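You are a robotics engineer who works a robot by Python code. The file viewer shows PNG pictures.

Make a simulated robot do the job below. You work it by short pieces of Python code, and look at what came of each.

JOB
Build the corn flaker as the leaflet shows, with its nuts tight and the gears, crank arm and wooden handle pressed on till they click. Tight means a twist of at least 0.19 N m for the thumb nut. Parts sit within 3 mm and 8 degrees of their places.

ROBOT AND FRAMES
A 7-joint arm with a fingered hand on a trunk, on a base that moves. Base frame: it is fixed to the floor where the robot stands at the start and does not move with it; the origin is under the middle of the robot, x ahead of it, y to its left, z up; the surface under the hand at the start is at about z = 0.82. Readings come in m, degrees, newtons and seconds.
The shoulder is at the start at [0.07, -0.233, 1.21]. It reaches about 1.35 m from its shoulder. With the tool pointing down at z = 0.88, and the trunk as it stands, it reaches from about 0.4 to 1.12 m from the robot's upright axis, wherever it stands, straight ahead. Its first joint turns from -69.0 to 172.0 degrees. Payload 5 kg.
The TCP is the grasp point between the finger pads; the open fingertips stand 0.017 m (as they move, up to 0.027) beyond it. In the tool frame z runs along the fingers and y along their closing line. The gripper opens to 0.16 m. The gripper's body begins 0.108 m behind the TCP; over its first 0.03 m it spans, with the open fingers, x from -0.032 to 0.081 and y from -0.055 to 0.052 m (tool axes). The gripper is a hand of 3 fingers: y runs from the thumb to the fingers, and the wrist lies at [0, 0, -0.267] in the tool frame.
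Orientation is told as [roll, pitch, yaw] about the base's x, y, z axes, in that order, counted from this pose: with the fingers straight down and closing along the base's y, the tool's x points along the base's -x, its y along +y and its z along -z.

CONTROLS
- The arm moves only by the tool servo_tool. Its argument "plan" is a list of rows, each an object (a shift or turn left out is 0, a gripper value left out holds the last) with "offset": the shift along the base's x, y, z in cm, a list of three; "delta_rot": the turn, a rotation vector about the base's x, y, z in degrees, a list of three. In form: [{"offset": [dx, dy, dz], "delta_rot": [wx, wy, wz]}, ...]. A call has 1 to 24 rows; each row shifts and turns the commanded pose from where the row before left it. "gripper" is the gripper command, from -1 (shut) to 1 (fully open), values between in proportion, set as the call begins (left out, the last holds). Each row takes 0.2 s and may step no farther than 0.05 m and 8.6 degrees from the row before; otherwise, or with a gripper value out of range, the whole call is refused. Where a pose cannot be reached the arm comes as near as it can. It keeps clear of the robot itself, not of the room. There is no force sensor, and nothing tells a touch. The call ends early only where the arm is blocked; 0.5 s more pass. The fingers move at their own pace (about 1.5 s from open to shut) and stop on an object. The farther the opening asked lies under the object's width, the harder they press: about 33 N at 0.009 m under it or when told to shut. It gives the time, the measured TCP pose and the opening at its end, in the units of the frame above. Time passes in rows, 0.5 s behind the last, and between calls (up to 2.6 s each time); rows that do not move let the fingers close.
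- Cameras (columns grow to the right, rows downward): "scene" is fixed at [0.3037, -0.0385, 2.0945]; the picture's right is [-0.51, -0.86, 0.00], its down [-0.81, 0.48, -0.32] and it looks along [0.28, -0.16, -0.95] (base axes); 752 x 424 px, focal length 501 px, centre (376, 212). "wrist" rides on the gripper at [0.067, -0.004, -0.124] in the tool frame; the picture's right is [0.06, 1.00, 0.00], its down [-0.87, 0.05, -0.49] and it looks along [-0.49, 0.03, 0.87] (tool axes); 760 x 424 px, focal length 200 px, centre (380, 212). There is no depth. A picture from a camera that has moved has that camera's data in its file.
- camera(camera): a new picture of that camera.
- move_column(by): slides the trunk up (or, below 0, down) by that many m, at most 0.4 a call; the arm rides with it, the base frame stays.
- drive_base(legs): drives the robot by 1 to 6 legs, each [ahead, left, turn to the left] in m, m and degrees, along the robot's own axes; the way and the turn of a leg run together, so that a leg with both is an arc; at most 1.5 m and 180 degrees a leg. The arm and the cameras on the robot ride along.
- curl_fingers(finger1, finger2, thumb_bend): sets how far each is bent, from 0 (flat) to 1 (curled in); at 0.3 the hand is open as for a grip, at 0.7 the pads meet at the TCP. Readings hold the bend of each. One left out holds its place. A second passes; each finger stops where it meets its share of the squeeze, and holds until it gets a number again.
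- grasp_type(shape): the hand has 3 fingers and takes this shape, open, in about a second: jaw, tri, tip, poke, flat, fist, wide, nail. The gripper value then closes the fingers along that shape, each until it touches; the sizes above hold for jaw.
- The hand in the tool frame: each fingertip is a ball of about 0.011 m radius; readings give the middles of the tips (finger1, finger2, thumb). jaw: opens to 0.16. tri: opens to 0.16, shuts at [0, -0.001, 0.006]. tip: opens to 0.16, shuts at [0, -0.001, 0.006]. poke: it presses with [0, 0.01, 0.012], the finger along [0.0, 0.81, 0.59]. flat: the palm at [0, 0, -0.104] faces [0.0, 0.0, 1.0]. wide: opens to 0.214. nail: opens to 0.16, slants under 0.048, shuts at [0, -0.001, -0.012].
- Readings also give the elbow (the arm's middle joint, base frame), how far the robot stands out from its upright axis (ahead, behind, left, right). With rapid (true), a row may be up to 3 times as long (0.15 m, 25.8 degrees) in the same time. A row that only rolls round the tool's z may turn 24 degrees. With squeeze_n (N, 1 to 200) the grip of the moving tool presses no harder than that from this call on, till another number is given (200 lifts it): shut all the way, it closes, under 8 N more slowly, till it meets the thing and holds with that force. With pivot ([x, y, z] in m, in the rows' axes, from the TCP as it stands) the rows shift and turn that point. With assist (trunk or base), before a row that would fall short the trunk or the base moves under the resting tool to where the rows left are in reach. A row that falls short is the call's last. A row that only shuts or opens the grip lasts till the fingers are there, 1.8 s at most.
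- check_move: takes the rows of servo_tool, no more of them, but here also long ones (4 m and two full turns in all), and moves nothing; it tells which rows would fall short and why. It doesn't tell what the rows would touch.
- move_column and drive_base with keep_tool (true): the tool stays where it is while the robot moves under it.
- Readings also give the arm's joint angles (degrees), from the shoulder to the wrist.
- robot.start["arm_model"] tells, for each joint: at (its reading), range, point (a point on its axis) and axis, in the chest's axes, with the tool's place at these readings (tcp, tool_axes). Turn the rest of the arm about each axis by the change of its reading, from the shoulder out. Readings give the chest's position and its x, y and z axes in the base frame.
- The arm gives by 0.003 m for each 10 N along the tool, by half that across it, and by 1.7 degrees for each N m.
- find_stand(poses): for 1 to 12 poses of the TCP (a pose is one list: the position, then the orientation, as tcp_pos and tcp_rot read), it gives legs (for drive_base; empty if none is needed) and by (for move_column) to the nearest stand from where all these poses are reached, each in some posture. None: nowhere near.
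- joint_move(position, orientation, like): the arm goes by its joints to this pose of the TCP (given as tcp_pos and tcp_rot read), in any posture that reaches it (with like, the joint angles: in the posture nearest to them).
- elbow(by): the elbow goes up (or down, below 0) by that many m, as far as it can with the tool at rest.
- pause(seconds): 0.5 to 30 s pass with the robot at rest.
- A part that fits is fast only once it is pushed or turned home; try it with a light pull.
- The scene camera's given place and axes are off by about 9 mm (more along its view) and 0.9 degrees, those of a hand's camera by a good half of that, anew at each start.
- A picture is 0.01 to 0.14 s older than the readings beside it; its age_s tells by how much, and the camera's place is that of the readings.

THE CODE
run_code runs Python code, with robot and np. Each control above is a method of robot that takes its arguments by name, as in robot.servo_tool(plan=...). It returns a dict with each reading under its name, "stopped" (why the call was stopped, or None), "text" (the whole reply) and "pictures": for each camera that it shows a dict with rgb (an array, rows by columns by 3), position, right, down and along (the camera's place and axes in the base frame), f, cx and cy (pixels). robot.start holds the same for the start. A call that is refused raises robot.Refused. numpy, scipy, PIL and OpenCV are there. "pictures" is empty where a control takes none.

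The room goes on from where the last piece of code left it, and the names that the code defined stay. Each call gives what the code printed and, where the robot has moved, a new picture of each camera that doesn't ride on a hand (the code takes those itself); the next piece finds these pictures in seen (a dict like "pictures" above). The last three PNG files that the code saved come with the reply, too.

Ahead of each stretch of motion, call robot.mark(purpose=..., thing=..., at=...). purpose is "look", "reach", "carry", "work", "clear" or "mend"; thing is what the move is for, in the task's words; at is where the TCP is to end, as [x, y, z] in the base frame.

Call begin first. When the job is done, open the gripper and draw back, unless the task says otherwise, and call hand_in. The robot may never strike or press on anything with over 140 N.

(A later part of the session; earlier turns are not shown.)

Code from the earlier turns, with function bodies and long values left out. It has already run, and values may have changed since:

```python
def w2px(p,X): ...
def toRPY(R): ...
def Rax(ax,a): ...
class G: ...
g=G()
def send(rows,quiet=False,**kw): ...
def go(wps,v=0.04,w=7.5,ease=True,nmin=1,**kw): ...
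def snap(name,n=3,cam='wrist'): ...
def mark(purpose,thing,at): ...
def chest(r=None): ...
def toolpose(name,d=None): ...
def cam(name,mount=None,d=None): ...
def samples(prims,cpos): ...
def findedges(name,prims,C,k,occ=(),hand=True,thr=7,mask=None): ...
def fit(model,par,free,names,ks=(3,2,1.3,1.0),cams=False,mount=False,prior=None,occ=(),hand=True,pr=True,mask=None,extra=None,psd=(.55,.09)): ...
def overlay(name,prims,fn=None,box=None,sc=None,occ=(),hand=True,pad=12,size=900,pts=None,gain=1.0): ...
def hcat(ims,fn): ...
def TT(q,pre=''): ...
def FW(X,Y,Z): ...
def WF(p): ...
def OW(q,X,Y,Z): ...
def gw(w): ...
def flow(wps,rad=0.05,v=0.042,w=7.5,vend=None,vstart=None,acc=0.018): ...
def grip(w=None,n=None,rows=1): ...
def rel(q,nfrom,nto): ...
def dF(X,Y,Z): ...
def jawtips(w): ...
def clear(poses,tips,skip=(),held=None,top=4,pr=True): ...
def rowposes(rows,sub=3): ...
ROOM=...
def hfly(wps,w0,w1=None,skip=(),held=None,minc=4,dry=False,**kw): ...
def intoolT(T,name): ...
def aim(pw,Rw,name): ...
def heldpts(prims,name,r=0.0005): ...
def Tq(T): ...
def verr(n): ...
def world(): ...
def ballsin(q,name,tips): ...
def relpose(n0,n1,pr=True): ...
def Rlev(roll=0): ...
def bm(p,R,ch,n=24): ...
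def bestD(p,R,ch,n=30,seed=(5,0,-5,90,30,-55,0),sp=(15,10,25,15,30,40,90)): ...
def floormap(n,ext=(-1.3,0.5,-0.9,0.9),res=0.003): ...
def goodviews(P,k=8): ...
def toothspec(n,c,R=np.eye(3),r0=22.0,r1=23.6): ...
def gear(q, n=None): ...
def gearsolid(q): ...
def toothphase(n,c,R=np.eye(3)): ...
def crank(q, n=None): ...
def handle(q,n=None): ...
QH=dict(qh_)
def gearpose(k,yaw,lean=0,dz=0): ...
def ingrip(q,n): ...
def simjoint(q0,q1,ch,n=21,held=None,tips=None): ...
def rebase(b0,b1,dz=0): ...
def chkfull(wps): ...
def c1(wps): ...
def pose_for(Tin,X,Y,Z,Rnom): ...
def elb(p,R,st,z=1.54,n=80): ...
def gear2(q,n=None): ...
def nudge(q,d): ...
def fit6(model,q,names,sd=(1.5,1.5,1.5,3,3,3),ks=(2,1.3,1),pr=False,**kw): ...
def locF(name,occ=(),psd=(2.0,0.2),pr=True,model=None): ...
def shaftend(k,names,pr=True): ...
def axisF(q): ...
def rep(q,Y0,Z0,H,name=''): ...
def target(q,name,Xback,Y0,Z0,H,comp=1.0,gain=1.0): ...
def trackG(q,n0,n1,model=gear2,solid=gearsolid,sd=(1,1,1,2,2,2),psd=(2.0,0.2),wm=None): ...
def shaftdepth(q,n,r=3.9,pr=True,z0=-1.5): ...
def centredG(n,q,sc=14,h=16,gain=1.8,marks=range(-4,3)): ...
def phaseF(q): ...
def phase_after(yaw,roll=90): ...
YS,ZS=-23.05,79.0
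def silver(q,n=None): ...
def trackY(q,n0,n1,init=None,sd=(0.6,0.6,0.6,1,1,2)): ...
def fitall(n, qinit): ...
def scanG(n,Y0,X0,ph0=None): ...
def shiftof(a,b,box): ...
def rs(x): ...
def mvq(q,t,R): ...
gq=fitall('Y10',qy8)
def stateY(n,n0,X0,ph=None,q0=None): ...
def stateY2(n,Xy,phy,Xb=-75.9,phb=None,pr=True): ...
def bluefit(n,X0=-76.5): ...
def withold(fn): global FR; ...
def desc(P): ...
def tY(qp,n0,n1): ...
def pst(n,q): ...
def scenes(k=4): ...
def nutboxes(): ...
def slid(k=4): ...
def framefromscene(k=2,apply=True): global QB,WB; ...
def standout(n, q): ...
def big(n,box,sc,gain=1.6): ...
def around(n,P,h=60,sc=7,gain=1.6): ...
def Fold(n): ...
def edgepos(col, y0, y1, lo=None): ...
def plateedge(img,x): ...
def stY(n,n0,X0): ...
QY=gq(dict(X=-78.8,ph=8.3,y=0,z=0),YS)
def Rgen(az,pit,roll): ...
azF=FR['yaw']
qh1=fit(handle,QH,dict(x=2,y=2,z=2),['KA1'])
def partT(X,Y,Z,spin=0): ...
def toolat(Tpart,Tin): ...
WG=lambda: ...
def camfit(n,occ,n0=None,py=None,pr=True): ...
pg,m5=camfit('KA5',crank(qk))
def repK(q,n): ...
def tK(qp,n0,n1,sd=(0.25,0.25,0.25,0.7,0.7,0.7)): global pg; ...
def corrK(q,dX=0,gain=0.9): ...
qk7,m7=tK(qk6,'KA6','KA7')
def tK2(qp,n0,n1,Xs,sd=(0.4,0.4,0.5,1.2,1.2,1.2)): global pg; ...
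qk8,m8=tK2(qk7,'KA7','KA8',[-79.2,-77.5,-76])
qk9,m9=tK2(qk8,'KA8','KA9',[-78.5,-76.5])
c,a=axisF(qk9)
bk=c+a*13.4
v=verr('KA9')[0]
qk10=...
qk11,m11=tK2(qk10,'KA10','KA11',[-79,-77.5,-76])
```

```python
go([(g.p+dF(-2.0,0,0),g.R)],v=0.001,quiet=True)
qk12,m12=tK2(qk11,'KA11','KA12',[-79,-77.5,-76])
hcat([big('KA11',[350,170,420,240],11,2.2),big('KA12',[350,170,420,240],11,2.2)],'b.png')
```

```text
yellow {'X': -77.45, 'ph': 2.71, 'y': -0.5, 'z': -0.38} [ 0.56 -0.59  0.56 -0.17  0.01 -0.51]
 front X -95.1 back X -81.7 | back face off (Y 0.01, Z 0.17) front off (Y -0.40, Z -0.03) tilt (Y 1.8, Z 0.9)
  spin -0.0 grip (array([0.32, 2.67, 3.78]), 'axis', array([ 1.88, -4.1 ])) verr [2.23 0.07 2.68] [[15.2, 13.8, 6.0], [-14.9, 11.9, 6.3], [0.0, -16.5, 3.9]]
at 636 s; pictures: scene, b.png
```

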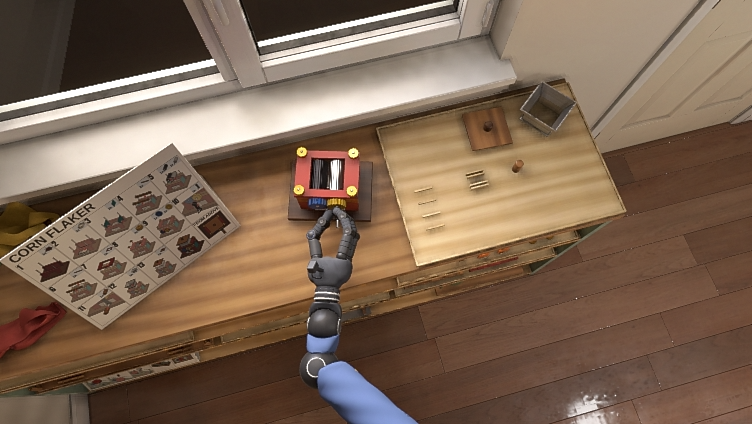

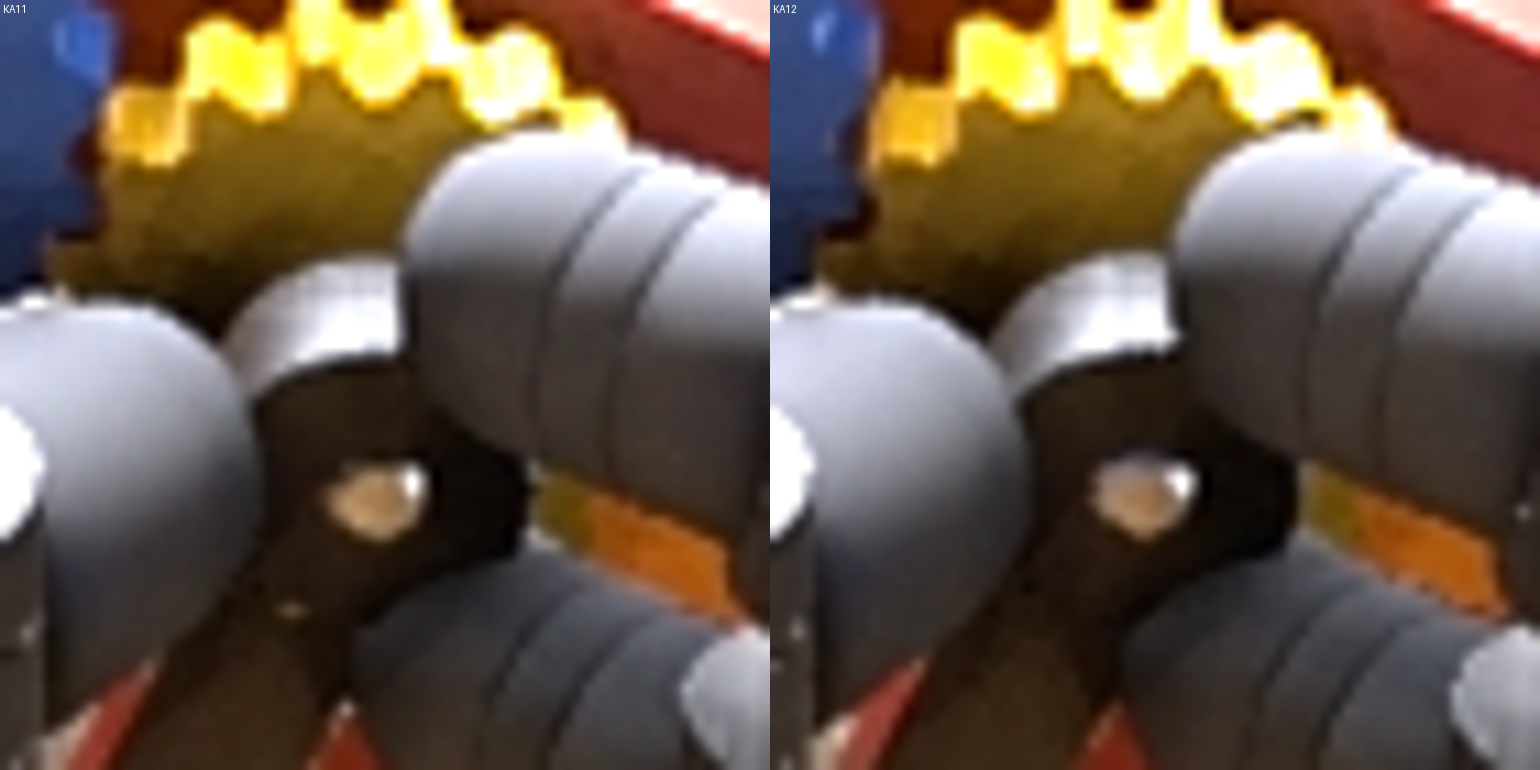

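```python
QKm=dict(qk12); QKm.update(Tq(partT(-95.1,YS-0.3,ZS-0.25))); ROOM['CR']=crank(QKm); g.placed.append('CR')
QH.update(qh1)
th=10
Tin_h=(np.array([0,0.003,0.0055])-0.009*np.array([np.sin(np.radians(th)),0,np.cos(np.radians(th))]),Rax([0,1,0],th)@np.diag([1,-1,-1.0]))
print(Tin_h)
top=TT(QH)[0]; ch=chest(g.last)
for roll in [0,45,70,90,120,150,180]:
    R=Rgen(-33,90,roll)@Rax([0,1,0],-th)
    p=top-R@Tin_h[0]
    m,q,e=bestD(p,R,ch,n=60); m2,q2,e=bestD(p+[0,0,0.035],R,ch,n=60)
    print(roll,(R@-Tin_h[1][:,2]).round(2),round(m,1),None if q is None else q.round(0),round(m2,1)); clear([(p,R)],jawtips(0.05),skip=('handle',))
Rm=Rgen(azF,th,0); pm=FW(-93.1-1-40.5,YS,24)-Rm@Tin_h[0]
clear([(pm,Rm),(pm+dF(-25,0,0),Rm)],jawtips(0.012),top=6); print(bestD(pm,Rm,ch,n=60)[:2])
```

```text
(array([-0.00156283,  0.003     , -0.00336327]), array([[ 0.98480775,  0.        , -0.17364818],
       [ 0.        , -1.        ,  0.        ],
       [-0.17364818,  0.        , -0.98480775]]))
0 [ 0. -0. -1.] 22.6 [ 51.  15.  10.  28.  61. -92.  32.] 14.3
clear: [(np.float64(16.1), 'trayfloor', np.int64(0), [15, 35, 6]), (np.float64(20.9), 'table', np.int64(0), [15, 35, 6]), (np.float64(48.0), 'stands', np.int64(0), [0, -37, 5]), (np.float64(56.1), 'lid', np.int64(0), [0, -37, 5])]
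45 [ 0. -0. -1.] 21.0 [ 46.  22.  15.  35. -63. -94. 104.] 13.4
clear: [(np.float64(16.1), 'trayfloor', np.int64(0), [15, 35, 6]), (np.float64(20.9), 'table', np.int64(0), [15, 35, 6]), (np.float64(37.5), 'lid', np.int64(0), [15, 35, 6]), (np.float64(50.6), 'stands', np.int64(0), [0, -37, 5])]
70 [ 0. -0. -1.] 20.8 [ 43.  16.  -1.  43.  62. -94. -31.] 13.8
clear: [(np.float64(16.1), 'trayfloor', np.int64(0), [15, 35, 6]), (np.float64(20.9), 'table', np.int64(0), [15, 35, 6]), (np.float64(28.8), 'lid', np.int64(0), [15, 38, 2]), (np.float64(57.1), 'hopper', np.int64(0), [-15, 55, -40])]
90 [ 0. -0. -1.] 20.8 [ 38.  16.  -0.  51.  54. -94. -43.] 15.4
clear: [(np.float64(16.1), 'trayfloor', np.int64(0), [15, 35, 6]), (np.float64(20.9), 'table', np.int64(0), [15, 35, 6]), (np.float64(28.8), 'lid', np.int64(0), [15, 41, -3]), (np.float64(62.5), 'hopper', np.int64(0), [-15, 54, -32])]
120 [ 0. -0. -1.] 25.3 [ 36.  14.   4.  56.  59. -90. -79.] 19.1
clear: [(np.float64(16.1), 'trayfloor', np.int64(0), [15, 35, 6]), (np.float64(20.9), 'table', np.int64(0), [15, 35, 6]), (np.float64(31.6), 'lid', np.int64(0), [-15, 35, 6]), (np.float64(62.7), 'stands', np.int64(0), [15, 38, 2])]
150 [ 0. -0. -1.] 28.0 [  34.   12.   12.   61.   53.  -87. -108.] 22.7
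clear: [(np.float64(16.1), 'trayfloor', np.int64(0), [15, 35, 6]), (np.float64(20.9), 'table', np.int64(0), [15, 35, 6]), (np.float64(34.0), 'lid', np.int64(0), [-15, 35, 6]), (np.float64(48.6), 'stands', np.int64(0), [15, 50, -16])]
180 [ 0. -0. -1.] 29.7 [  35.    9.   20.   62.   54.  -85. -144.] 23.9
clear: [(np.float64(16.1), 'trayfloor', np.int64(0), [15, 35, 6]), (np.float64(20.9), 'table', np.int64(0), [15, 35, 6]), (np.float64(44.5), 'lid', np.int64(0), [-15, 35, 6]), (np.float64(44.9), 'stands', np.int64(0), [15, 50, -16])]
clear: [(np.float64(7.2), 'CR', np.int64(0), [15, 17, 6]), (np.float64(14.7), 'table', np.int64(0), [-15, 17, 6]), (np.float64(33.4), 'frame', np.int64(0), [-15, 17, 6]), (np.float64(36.3), 'RS', np.int64(0), [15, 17, 6]), (np.float64(36.5), 'GY', np.int64(0), [15, 17, 6]), (np.float64(39.9), 'drawer', np.int64(0), [0, -18, 5])]
(np.float64(22.91236224817596), array([ 11.57295658,   1.6310146 , -43.52549836,  75.1784383 ,
        61.08763775, -14.74330759, 101.2547585 ]))
at 636 s; pictures: none, as the robot has not moved
```

```python
def hpick(roll):
    R=Rgen(-33,90,roll)@Rax([0,1,0],-th); return top-R@Tin_h[0],R
for roll in [0,20,45]:
    p,R=hpick(roll); hov=p+[0,0,0.028]
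    wps=[(g.p+dF(-45,0,0),g.R),(FW(-165,-85,112),Rgen(azF,14,20)),((0.575,-0.47,0.935),Rgen(-34,60,(20+roll)/2)),(hov+[-0.002,0.03,0.012],Rgen(-33,92,roll)),(hov,R),(p,R)]
    print(roll,chkfull(wps)); rows=flow(wps[:-1],rad=[0.02,0.08,0.08,0.03,0]); clear(rowposes(rows),jawtips(0.036),top=6); print(len(rows))
```

```text
0 every row is in reach
fingertips at the last pose, as now bent (base frame): [[0.582, -0.658, 0.858], [0.558, -0.641, 0.863], [0.587, -0.625, 0.863]]
clear: [(np.float64(8.2), 'CR', np.int64(0), [15, 29, 6]), (np.float64(11.5), 'handle', np.int64(50), [15, 29, 6]), (np.float64(13.5), 'GY', np.int64(0), [0, -30, 5]), (np.float64(14.9), 'GB', np.int64(0), [0, -30, 5]), (np.float64(15.2), 'RS', np.int64(0), [15, 29, 6]), (np.float64(20.3), 'RB', np.int64(0), [0, -30, 5])]
18
20 every row is in reach
fingertips at the last pose, as now bent (base frame): [[0.587, -0.655, 0.858], [0.559, -0.647, 0.863], [0.58, -0.622, 0.863]]
clear: [(np.float64(8.2), 'CR', np.int64(0), [15, 29, 6]), (np.float64(11.4), 'handle', np.int64(50), [15, 29, 6]), (np.float64(13.4), 'GY', np.int64(0), [0, -30, 5]), (np.float64(14.8), 'GB', np.int64(0), [0, -30, 5]), (np.float64(15.1), 'RS', np.int64(0), [15, 29, 6]), (np.float64(20.2), 'RB', np.int64(0), [0, -30, 5])]
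18
45 every row is in reach
fingertips at the last pose, as now bent (base frame): [[0.592, -0.648, 0.858], [0.563, -0.653, 0.863], [0.572, -0.622, 0.863]]
clear: [(np.float64(8.3), 'CR', np.int64(0), [15, 29, 6]), (np.float64(12.3), 'handle', np.int64(51), [15, 29, 6]), (np.float64(13.6), 'GY', np.int64(0), [0, -30, 5]), (np.float64(15.0), 'GB', np.int64(0), [0, -30, 5]), (np.float64(15.2), 'RS', np.int64(0), [15, 29, 6]), (np.float64(20.4), 'RB', np.int64(0), [0, -30, 5])]
18
at 636 s; pictures: scene
```

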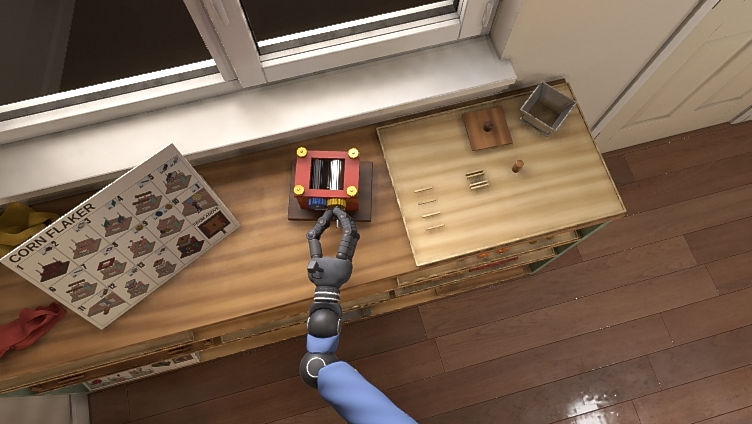

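```python
mark('clear','crank arm',g.p+dF(-45,0,0))
send([{'offset':[0,0,0]}],gripper=gw(0.036),quiet=True)
print(g.last['fingertips'])
assert min(abs(t[1]) for t in g.last['fingertips'])>0.026
qk13,m13=tK2(qk12,'KA12','KA13',[-79,-77.5],sd=(2,2,2,2,2,3))
overlay('KA13',m13+crank(qk13),'b.png',box=[290,100,460,300],size=1000,gain=1.5)
p,R=hpick(20); hov=p+[0,0,0.028]
wps=[(g.p+dF(-45,0,0),g.R),(FW(-165,-85,112),Rgen(azF,14,20)),((0.575,-0.47,0.935),Rgen(-34,60,20)),(hov+[-0.002,0.03,0.014],Rgen(-33,92,20)),(hov,R)]
mark('reach','wooden handle',p)
hfly(wps,0.036,rad=[0.02,0.08,0.08,0.03,0])
snap('H1'); qh2=fit(handle,QH,dict(x=2,y=2,z=2),['H1'])
print(ingrip(qh2,'H1'))
overlay('H1',handle(qh2),'a.png',box=[290,120,470,290],size=1000,gain=1.2)
```

```text
[[0.0154, 0.0287, 0.0059], [-0.0158, 0.0277, 0.0062], [-0.0001, -0.0304, 0.0056]]
yellow {'X': -77.47, 'ph': 3.52, 'y': -0.57, 'z': -0.32} [ 0.39 -0.36  1.31 -0.12 -0.08 -0.49]
 front X -95.1 back X -81.7 | back face off (Y -0.11, Z 0.10) front off (Y -0.39, Z 0.05) tilt (Y 1.2, Z 0.2)
  spin -0.3 grip (array([1.03, 2.75, 5.04]), 'axis', array([ 1.11, -3.92])) verr [ 0.95 -0.04  2.05] [[15.4, 28.7, 5.9], [-15.8, 27.7, 6.2], [-0.1, -30.4, 5.6]]
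clear: [(np.float64(8.2), 'CR', np.int64(0), [15, 29, 6]), (np.float64(11.9), 'handle', np.int64(51), [15, 29, 6]), (np.float64(13.4), 'GY', np.int64(0), [0, -30, 5]), (np.float64(14.8), 'GB', np.int64(0), [0, -30, 5])]
t 641.5 stop None tcp [0.5786, -0.6358, 0.8962] [-0.1, -10.0, 166.2] w 0.0367 | err mm [1.3 2.2 2.6] deg [ 0.1  -0.02 -0.82] | q [39.9, 17.5, 7.5, 52.5, 22.5, -105.4, 52.7]
x=574.67(0.39) y=-640.41(0.09) z=868.88(0.60)
H1:n68/0.17
(array([ 2.15,  5.2 , 27.02]), 'axis', array([9.99, 0.12]))
at 642 s; pictures: scene, b.png, a.png
```

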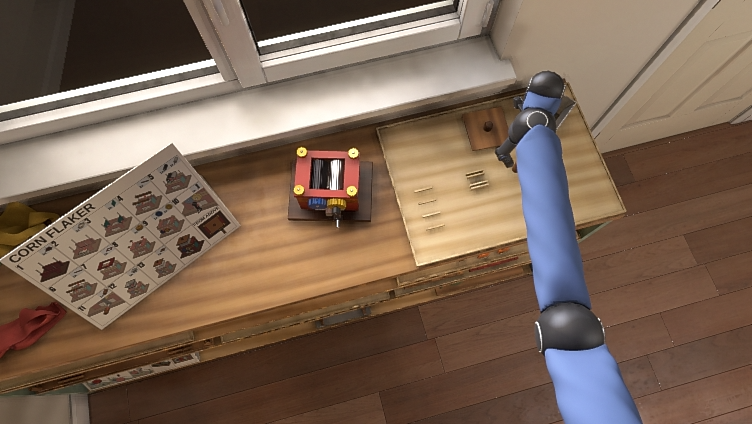

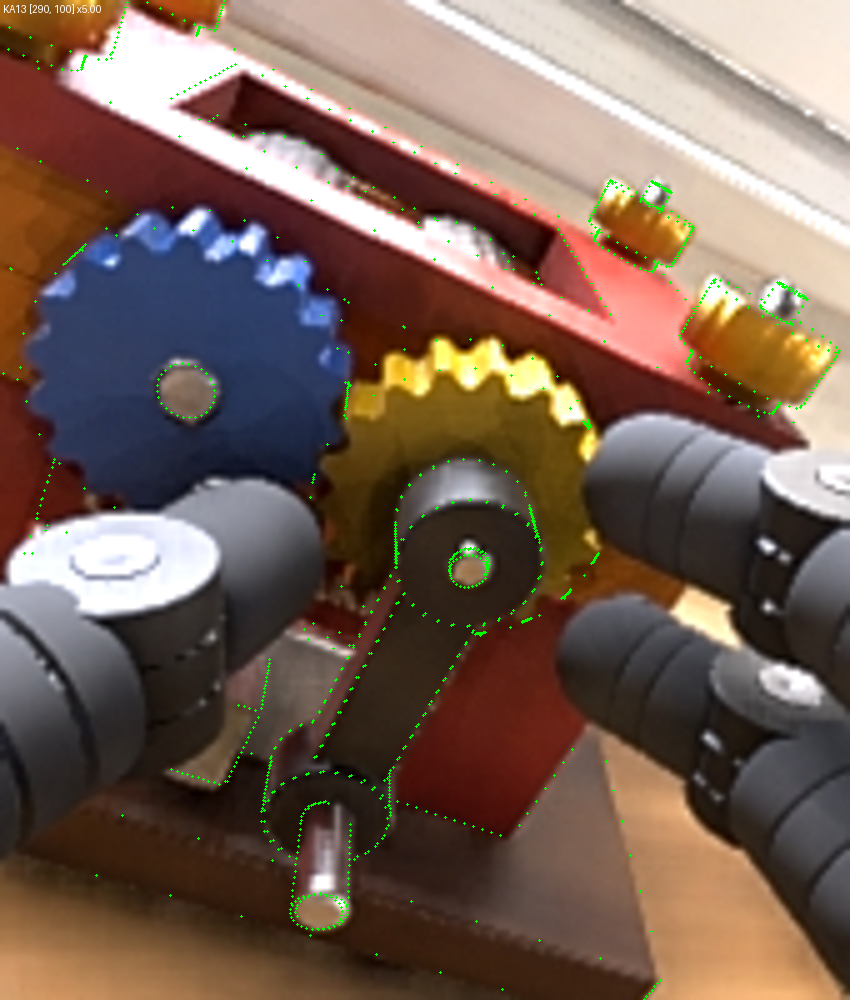

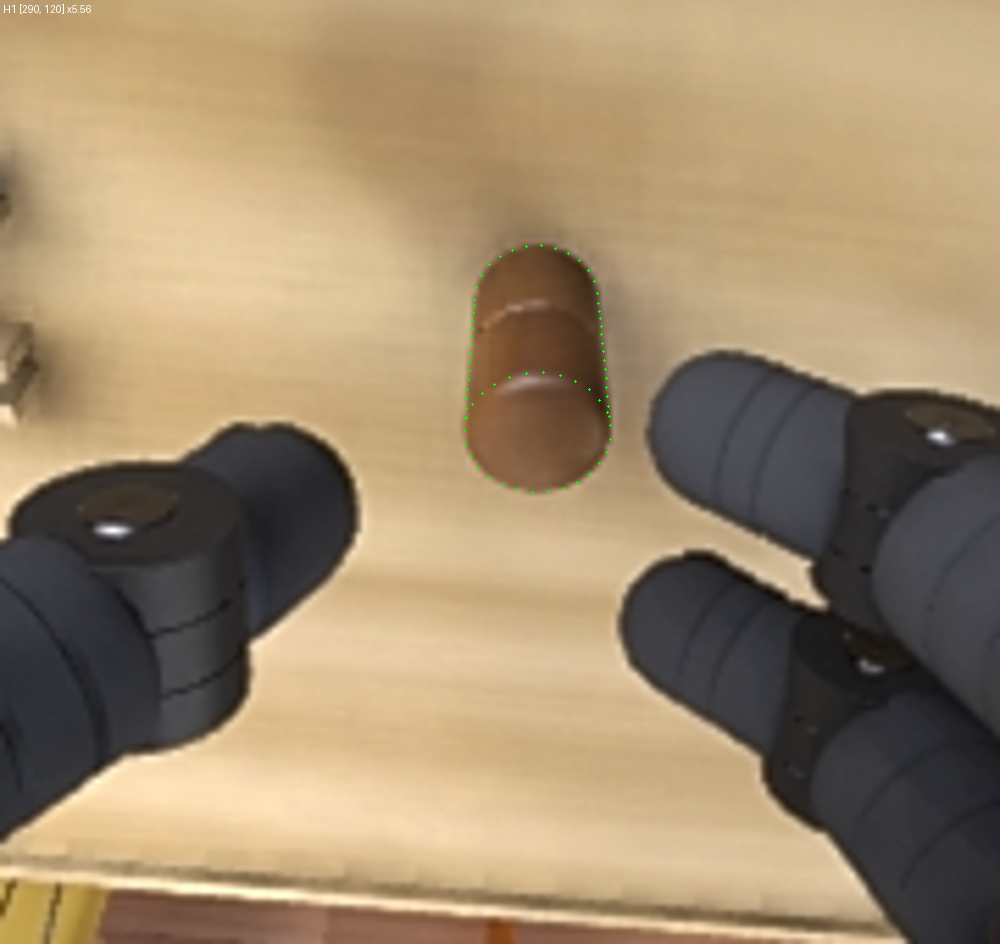

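```python
Tin_h=(np.array([-0.00156,0.0024,-0.0034]),Tin_h[1])
R=Rgen(-33,90,20)@Rax([0,1,0],-th); pw=TT(qh2)[0]-R@Tin_h[0]
pc,Rc=aim(pw,R,'H1')
go([(pc,Rc)],v=0.012,quiet=True)
snap('H2'); qh3=fit(handle,qh2,dict(x=2,y=2,z=1),['H2'])
print(ingrip(qh3,'H2'),ballsin(qh3,'H2',g.last['fingertips']))
overlay('H2',handle(qh3),'a.png',box=[310,140,450,280],size=900,gain=1.2)
```

```text
x=575.34(0.29) y=-640.92(0.08) z=868.89(0.36)
H2:n71/0.17
(array([-0.79,  0.7 , -5.51]), 'axis', array([9.77, 0.41])) [[7.6, -30.3, -14.2], [-22.6, -23.7, -9.1], [5.6, 30.7, -10.8]]
at 643 s; pictures: scene, a.png
```

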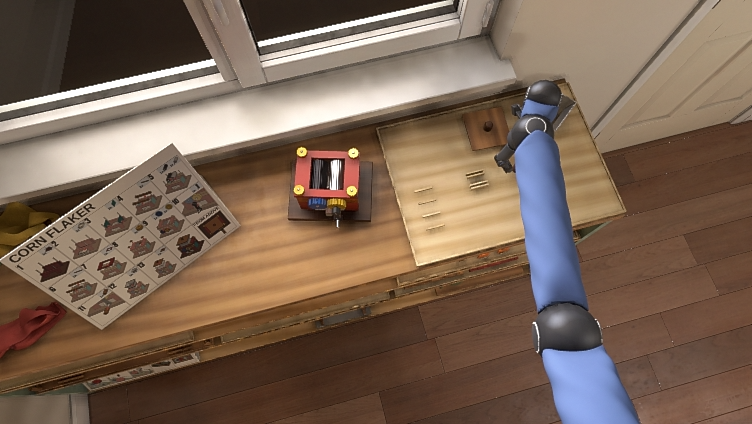

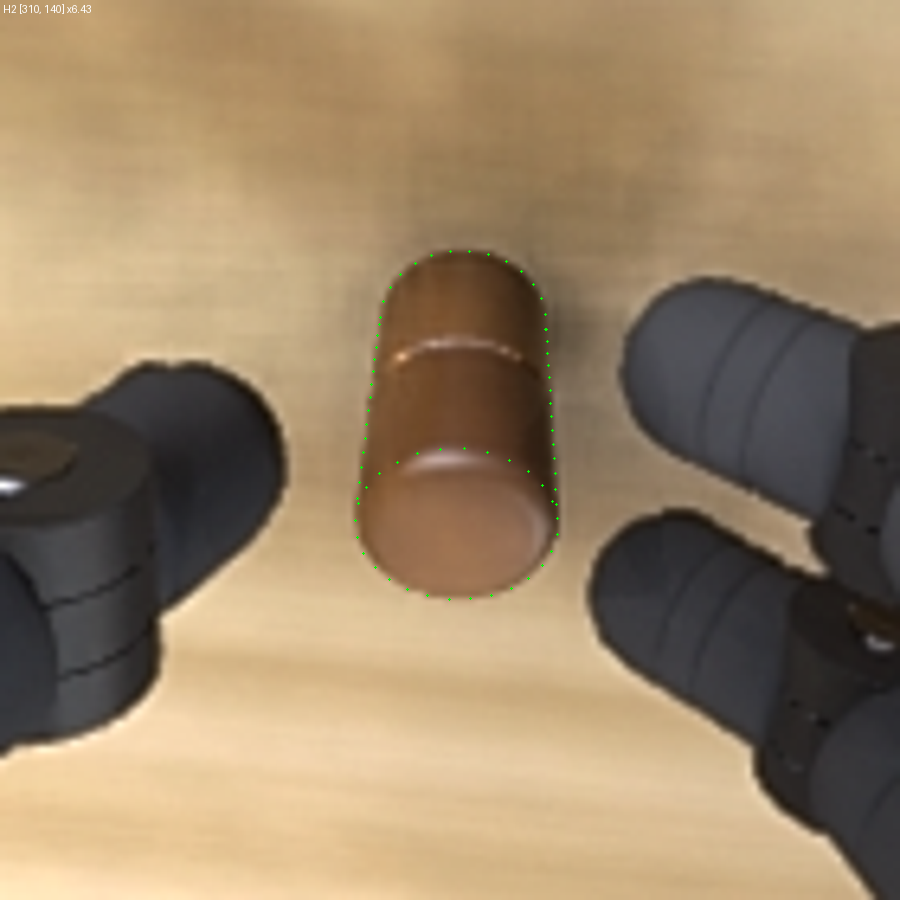

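```python
go([(g.p+g.R@np.array([0.0008,-0.0011,-0.0008]),g.R)],v=0.004,quiet=True)
grip(None,15,rows=2)
del ROOM['handle']
mark('carry','wooden handle',FW(-150,YS,26))
go([(g.p+[-0.001,0.002,0.014],g.R)],v=0.008,quiet=True)
snap('H3')
T0=intoolT(TT(qh3),'H2'); t,R=toolpose('H3')
q=dict(qh3); q.update(Tq((t+R@np.array([-0.0018,0.0021,-0.0047]),R@T0[1])))
qh4=fit6(handle,q,['H3'],sd=(1.5,1.5,1.5,4,4,0.01),ks=(3,2,1.3,1),pr=True)
print(ingrip(qh4,'H3'),ballsin(qh4,'H3',g.last['fingertips']),g.last['fingertips'])
overlay('H3',handle(qh4),'a.png',box=[330,160,430,260],size=1000,gain=1.3)
```

```text
t 645.0 stop None tcp [0.5763, -0.6387, 0.864] [-0.2, -9.8, 167.3] w 0.0116 | err mm [0.1 0.6 0.4] deg [ 0.28 -0.22 -0.45] | q [39.9, 16.8, 9.0, 49.3, 21.9, -101.5, 51.6]
tips [[14.7, 15.7, 5.9], [-14.9, 13.6, 5.4], [-0.4, -16.9, 3.7]] [0.67, 0.69, 0.67]
d0=-0.20(0.53) d1=-1.68(0.18) d2=0.14(0.63) d3=3.29(0.35) d4=0.90(0.37) d5=-0.00(0.01)
H3:n32/0.08
(array([-1.66,  3.79, -4.88]), 'axis', array([ 8.18, -2.6 ])) [[11.6, -15.4, -12.5], [-16.4, -6.8, -7.8], [4.8, 18.9, -10.6]] [[0.0147, 0.0157, 0.0059], [-0.0149, 0.0136, 0.0054], [0.0003, -0.0162, 0.0046]]
at 646 s; pictures: scene, a.png
```

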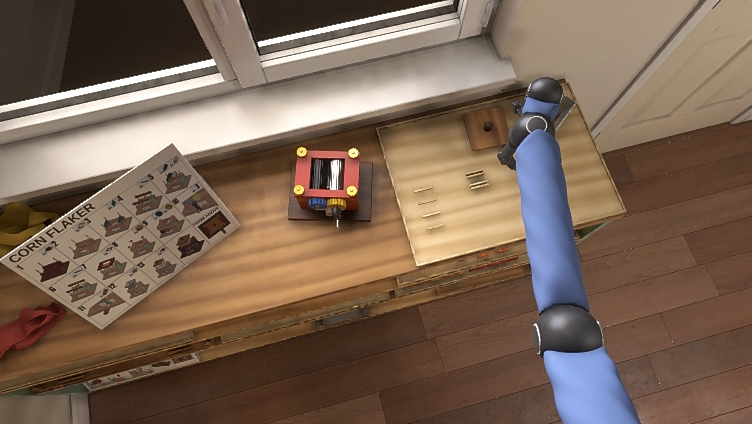

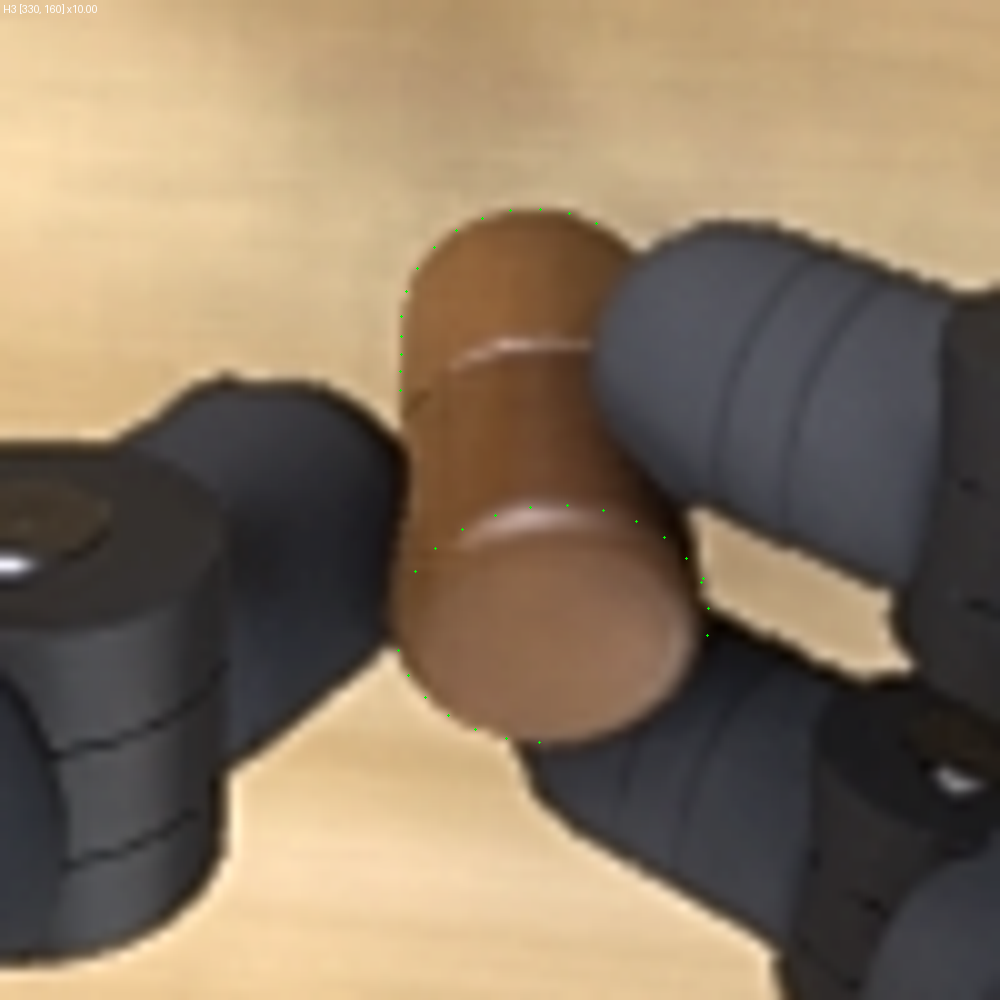

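```python
QKm.update(Tq(partT(-95.1,YS-0.3,ZS-0.2,-0.3))); ROOM['CR']=crank(QKm)
pin_tip=WF(OW(QKm,55.02,0,19.5)); print(pin_tip)
Tin=intoolT(TT(qh4),'H3'); HH=40.5
pw,Rw=pose_for(Tin,pin_tip[0]-14-HH,pin_tip[1],pin_tip[2]+0.5,Rgen(azF,9,0)); pc=pw-dF(0.7,0,2.2)
print(WF(pc),toRPY(Rw))
held=heldpts(handle(qh4),'H3')
wps=[(g.p+[-0.004,0.022,0.022],Rgen(-33,90,19)),((0.566,-0.45,0.925),Rgen(-34,55,11)),(FW(-195,-62,58),Rgen(azF,16,2)),(pc,Rw)]
print(c1(wps))
hfly(wps,0.011,held=held,rad=[0.02,0.08,0.035,0],v=0.04,w=7)
snap('H4')
overlay('H4',world()+handle(rel(qh4,'H3','H4')),'a.png',box=[270,20,500,280],size=1100,gain=1.4)
```

```text
[-114.6         -23.63808273   23.7807542 ]
[-164.5680212   -20.08490074   23.02651269] [-1.24148754e-01  8.17816028e+01  1.45004934e+02]
every row is in reach
clear: [(np.float64(12.9), 'table', np.int64(53), [-15, 17, 6]), (np.float64(13.8), 'trayfloor', np.int64(0), [7, 13, 35]), (np.float64(15.1), 'CR', np.int64(53), [15, 2, 34]), (np.float64(34.3), 'stands', np.int64(11), [-4, -5, 36])]
t 650.5 stop None tcp [0.6285, -0.1066, 0.8648] [-2.8, 81.7, 142.7] w 0.0106 | err mm [-0.4 -0.8 -0. ] deg [ 0.36 -0.16  0.34] | q [5.2, -5.9, -33.5, 77.0, 57.1, -3.6, 93.9]
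at 651 s; pictures: scene, a.png
```

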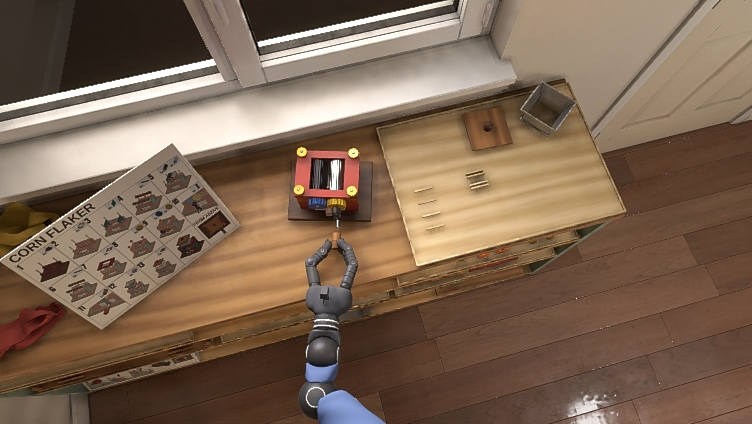

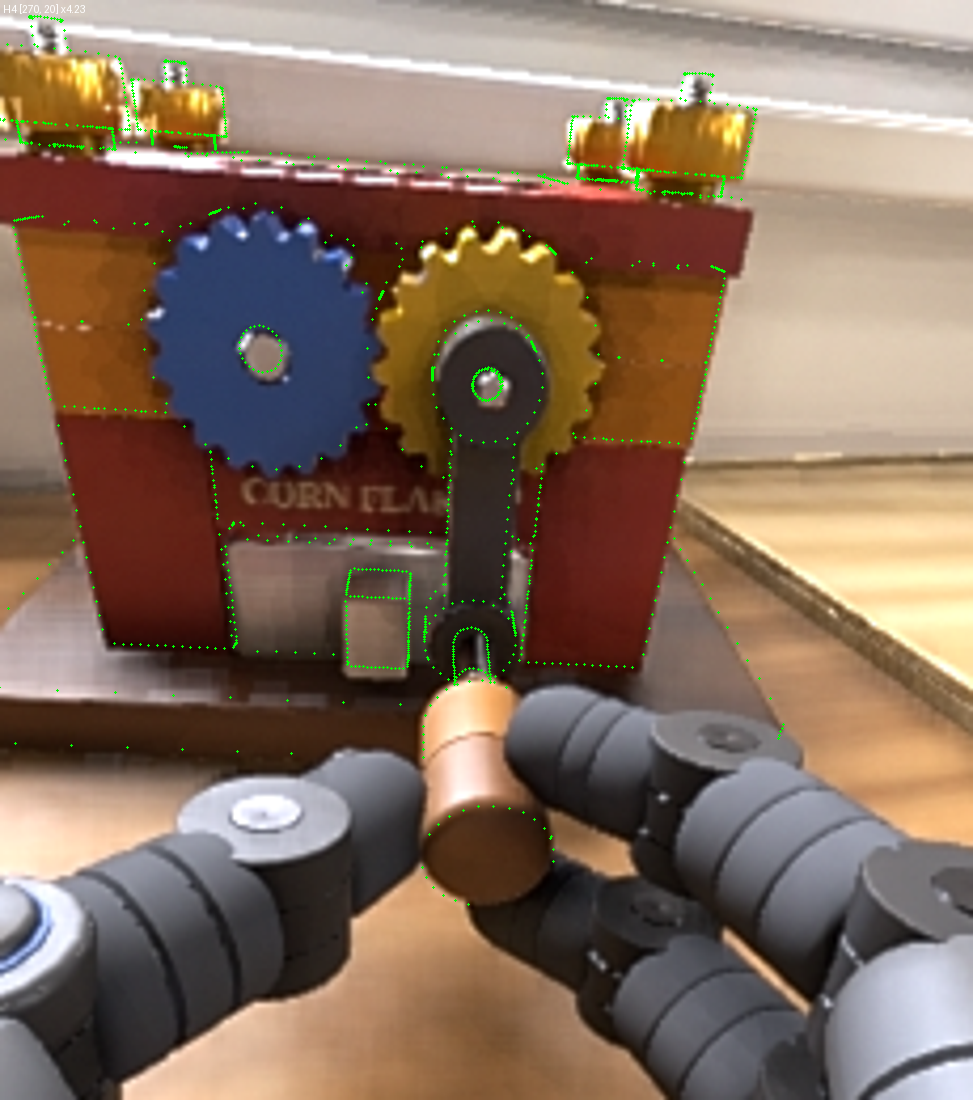

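```python
g.placed.remove('CR')
def crq(p): 
    q=dict(QKm); q.update(Tq(partT(p['Xk'],YS+p['y'],ZS+p['z'],p['sp']))); return q
def mdlH(p,n_=None): return world()+gear(gq(dict(X=p['Xb'],ph=p['pb'],y=p['yb'],z=p['zb']),-YS))+gear(gq(dict(X=p['X'],ph=p['ph'],y=p['y'],z=p['z']),YS))+crank(crq(p))
ph_=dict(pg); ph_.update(X=-78,Xk=-95.1,sp=-0.3,y=-0.4,z=-0.25)
def camH(n,occ,n0=None,sdX=0.6,pr=True):
    global ph_
    if n0: g.dp[n]=g.dp[n0].copy()
    p=fit(mdlH,ph_,dict(sp=1),[n],ks=(4,2.5),cams=True,occ=occ,psd=(2.0,0.3),pr=False)
    p=fit(mdlH,p,dict(X=sdX,Xk=sdX,sp=1,ph=3,y=0.2,z=0.2,Xb=0.5,pb=3,yb=0.2,zb=0.2),[n],ks=(2,1.3,1),cams=True,occ=occ,psd=(2.0,0.3),pr=pr)
    ph_=p; return p
p=camH('H4',handle(rel(qh4,'H3','H4')))
qh5=fit6(handle,rel(qh4,'H3','H4'),['H4'],sd=(0.3,0.3,0.3,1.5,1.5,0.01),ks=(2,1.3,1),pr=True)
def repH(q,n):
    pt=WF(OW(crq(ph_),55.02,0,19.5)); print('pin tip',pt.round(2),'boss face X %.1f'%ph_['Xk']); rep(q,pt[1],pt[2],HH); print('  grip',ingrip(q,n),'verr',verr(n)[0],(g.pics[n]['tips']*1000).round(1).tolist()); return pt
pt=repH(qh5,'H4')
hcat([overlay('H4',mdlH(ph_)+handle(qh5),box=[350,150,420,245],size=1000,gain=1.6),big('H4',[350,150,420,245],10.5,1.6)],'a.png')
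```

```text
X=-77.91(0.52) Xk=-95.06(0.39) sp=-0.42(0.16) ph=3.69(0.85) y=-0.47(0.11) z=-0.02(0.10) Xb=-76.54(0.37) pb=8.63(0.22) yb=-0.40(0.11) zb=-0.32(0.10)
H4:n2366/0.31
   H4 [ 1.46  1.    1.04 -0.07 -0.06 -0.62]
d0=0.42(0.20) d1=-0.13(0.13) d2=-0.39(0.25) d3=0.54(0.30) d4=0.42(0.36) d5=-0.00(0.01)
H4:n31/0.17
pin tip [-114.56  -23.92   23.96] boss face X -95.1
 front X -169.3 back X -128.8 | back face off (Y 1.13, Z -0.40) front off (Y 1.01, Z -0.03) tilt (Y 0.2, Z -0.5)
  grip (array([-1.17,  3.8 , -4.55]), 'axis', array([ 7.66, -3.03])) verr [0.1  0.73 1.43] [[14.7, 15.7, 5.9], [-14.5, 11.7, 6.2], [0.3, -16.2, 4.6]]
at 651 s; pictures: a.png
```

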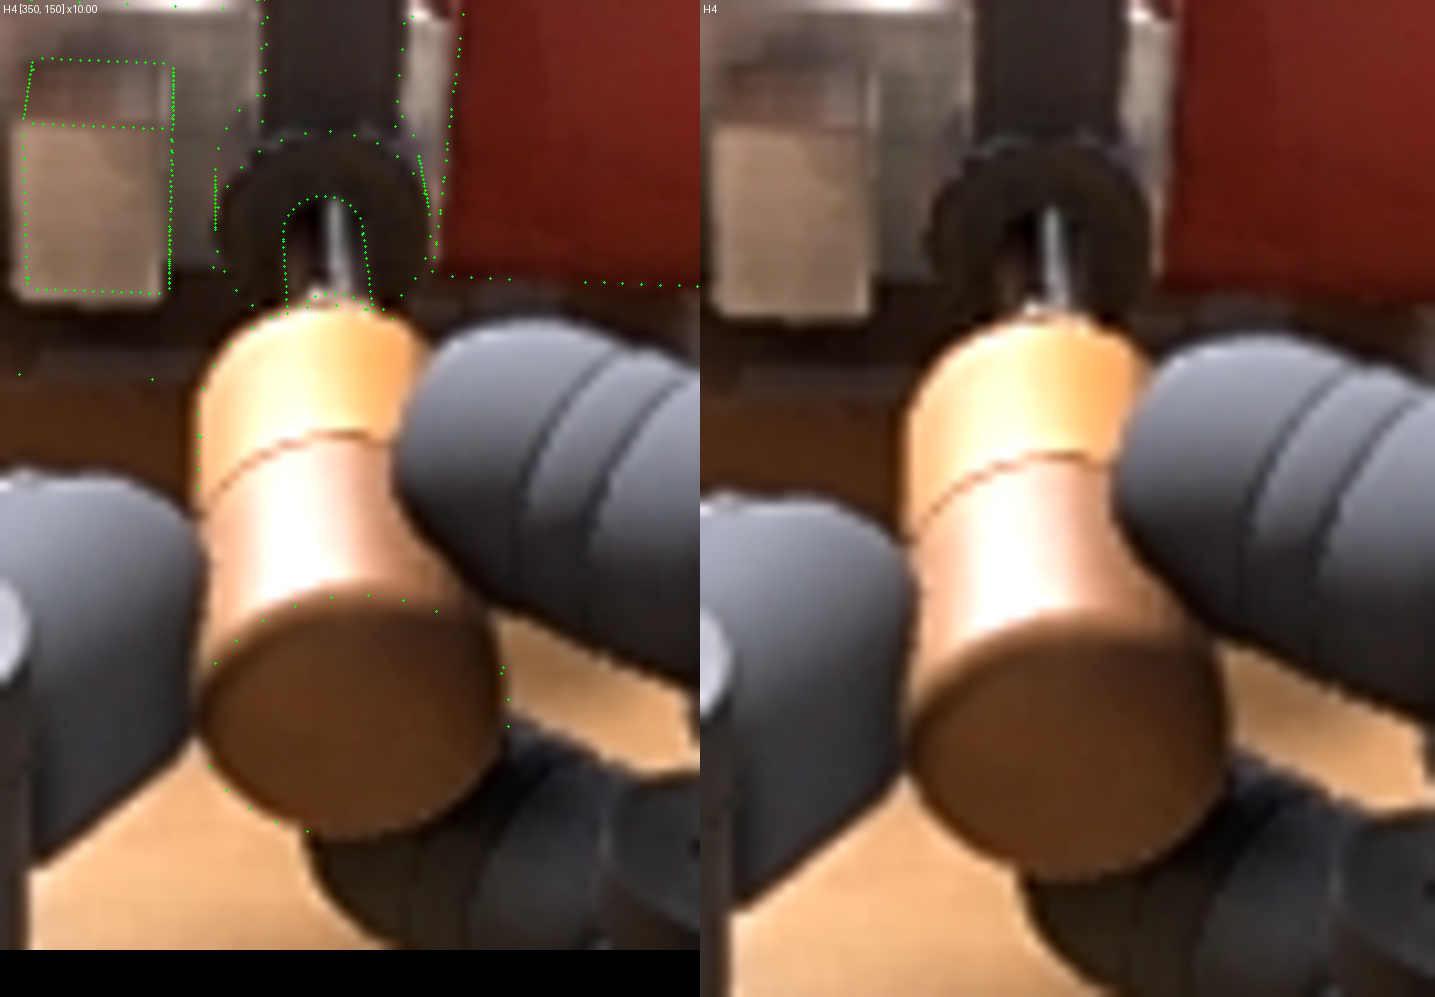

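```python
def corrH(q,dX,gy=0.8,gz=0.8,dz=0.15):
    pt=WF(OW(crq(ph_),55.02,0,19.5)); c,a=axisF(q); bk=c+a*HH
    return g.p+dF(dX,(pt[1]-bk[1])*gy,(pt[2]+dz-bk[2])*gz)
def tH(qp,n0,n1,sd=(0.15,0.15,0.15,0.5,0.5,0.01),sdX=0.4):
    snap(n1); g.dp[n1]=g.dp[n0].copy(); camH(n1,handle(rel(qp,n0,n1)),sdX=sdX,pr=False)
    q=fit6(handle,rel(qp,n0,n1),[n1],sd=sd,ks=(2,1.3,1)); print({k:round(float(v),2) for k,v in ph_.items()},g.dp[n1].round(2)); repH(q,n1); return q
go([(corrH(qh5,11.5,0.5,0.5),g.R)],v=0.006,quiet=True)
qh6=tH(qh5,'H4','H5')
hcat([overlay('H5',mdlH(ph_)+handle(qh6),box=[350,150,420,245],size=1000,gain=1.3),big('H5',[350,150,420,245],10.5,1.3)],'a.png')
```

```text
{'X': -77.9, 'ph': 3.13, 'y': -0.53, 'z': -0.04, 'Xb': -76.58, 'pb': 8.54, 'yb': -0.3, 'zb': -0.37, 'Xk': -95.28, 'sp': -0.32} [ 0.89  0.27  0.06 -0.14 -0.2  -0.52]
pin tip [-114.78  -23.89   23.94] boss face X -95.3
 front X -157.0 back X -116.5 | back face off (Y 0.11, Z 0.24) front off (Y -0.03, Z 0.67) tilt (Y 0.2, Z -0.6)
  grip (array([-1.08,  3.79, -4.48]), 'axis', array([ 7.42, -3.04])) verr [0.82 0.28 1.77] [[14.7, 15.7, 5.9], [-14.5, 11.7, 6.2], [0.3, -16.2, 4.6]]
at 652 s; pictures: scene, a.png
```

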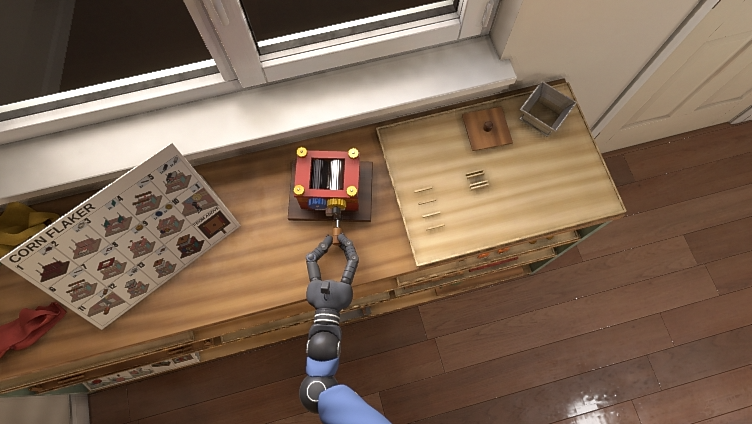

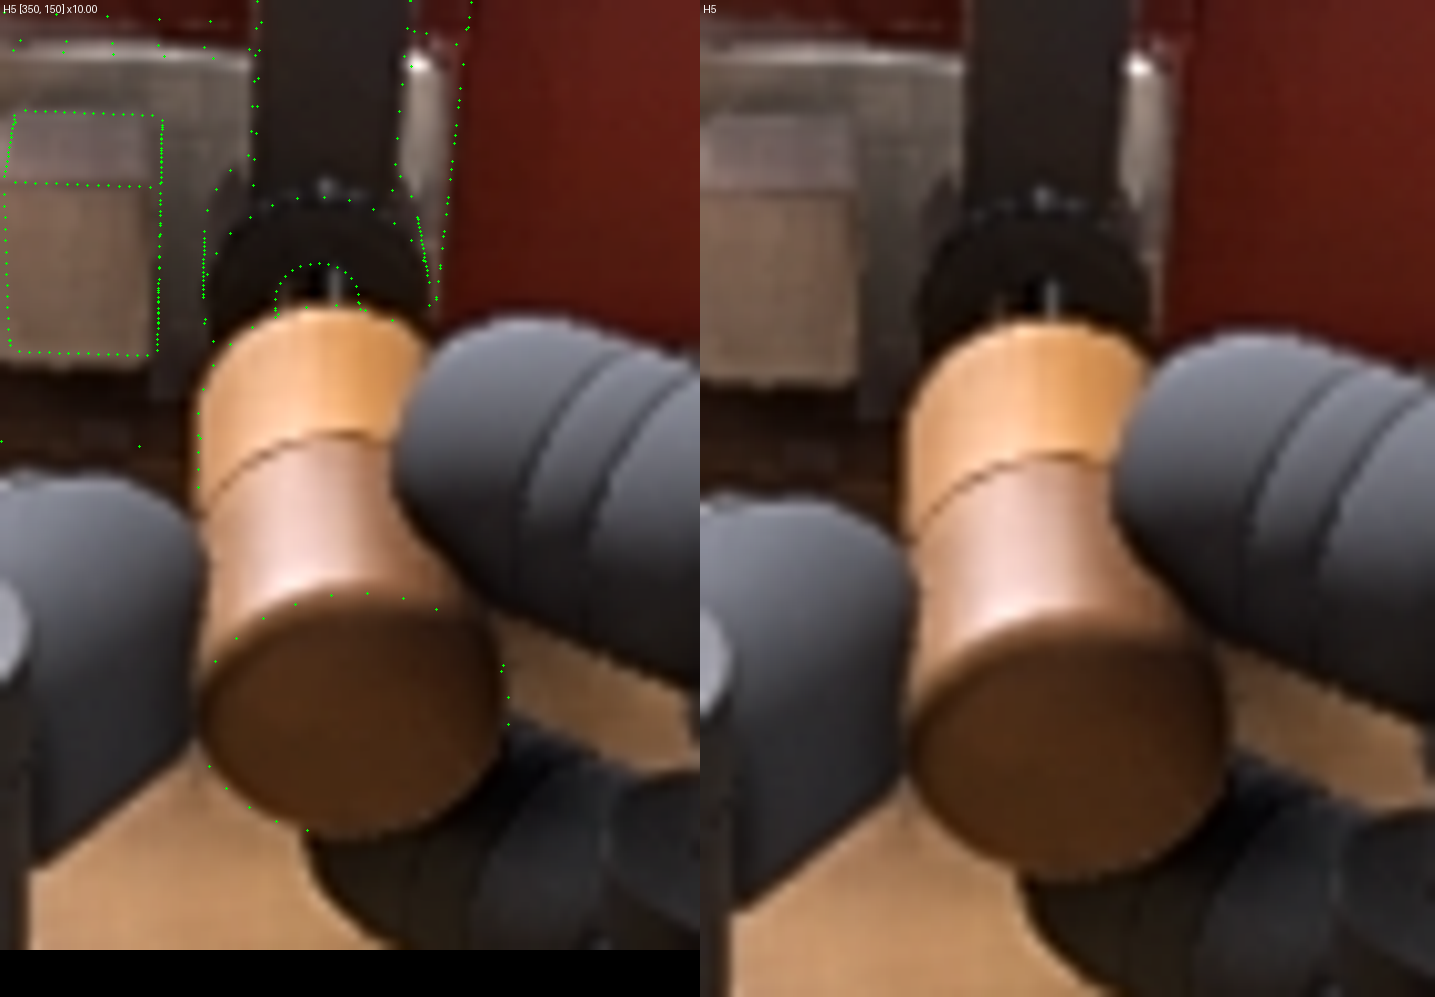

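```python
go([(g.p+dF(7.5,0,0),g.R)],v=0.002,quiet=True)
qh7=tH(qh6,'H5','H6',sd=(0.4,0.4,0.4,1.5,1.5,0.01),sdX=1.0)
hcat([overlay('H6',mdlH(ph_)+handle(qh7),box=[335,80,435,245],size=1000,gain=1.3),big('H6',[350,150,420,245],10.5,1.3)],'a.png')
```

```text
{'X': -77.67, 'ph': 2.28, 'y': -0.69, 'z': 0.02, 'Xb': -76.5, 'pb': 8.52, 'yb': -0.41, 'zb': -0.45, 'Xk': -95.66, 'sp': 0.82} [ 0.13  0.11  0.06 -0.18 -0.21 -0.45]
pin tip [-115.16  -22.95   24.01] boss face X -95.7
 front X -149.4 back X -108.9 | back face off (Y -0.06, Z -0.82) front off (Y -0.32, Z 0.49) tilt (Y 0.4, Z -1.8)
  grip (array([-0.81,  3.76, -4.28]), 'axis', array([ 6.25, -3.  ])) verr [0.72 0.94 1.41] [[14.7, 15.7, 5.9], [-14.5, 11.7, 6.2], [0.3, -16.2, 4.6]]
at 654 s; pictures: scene, a.png
```

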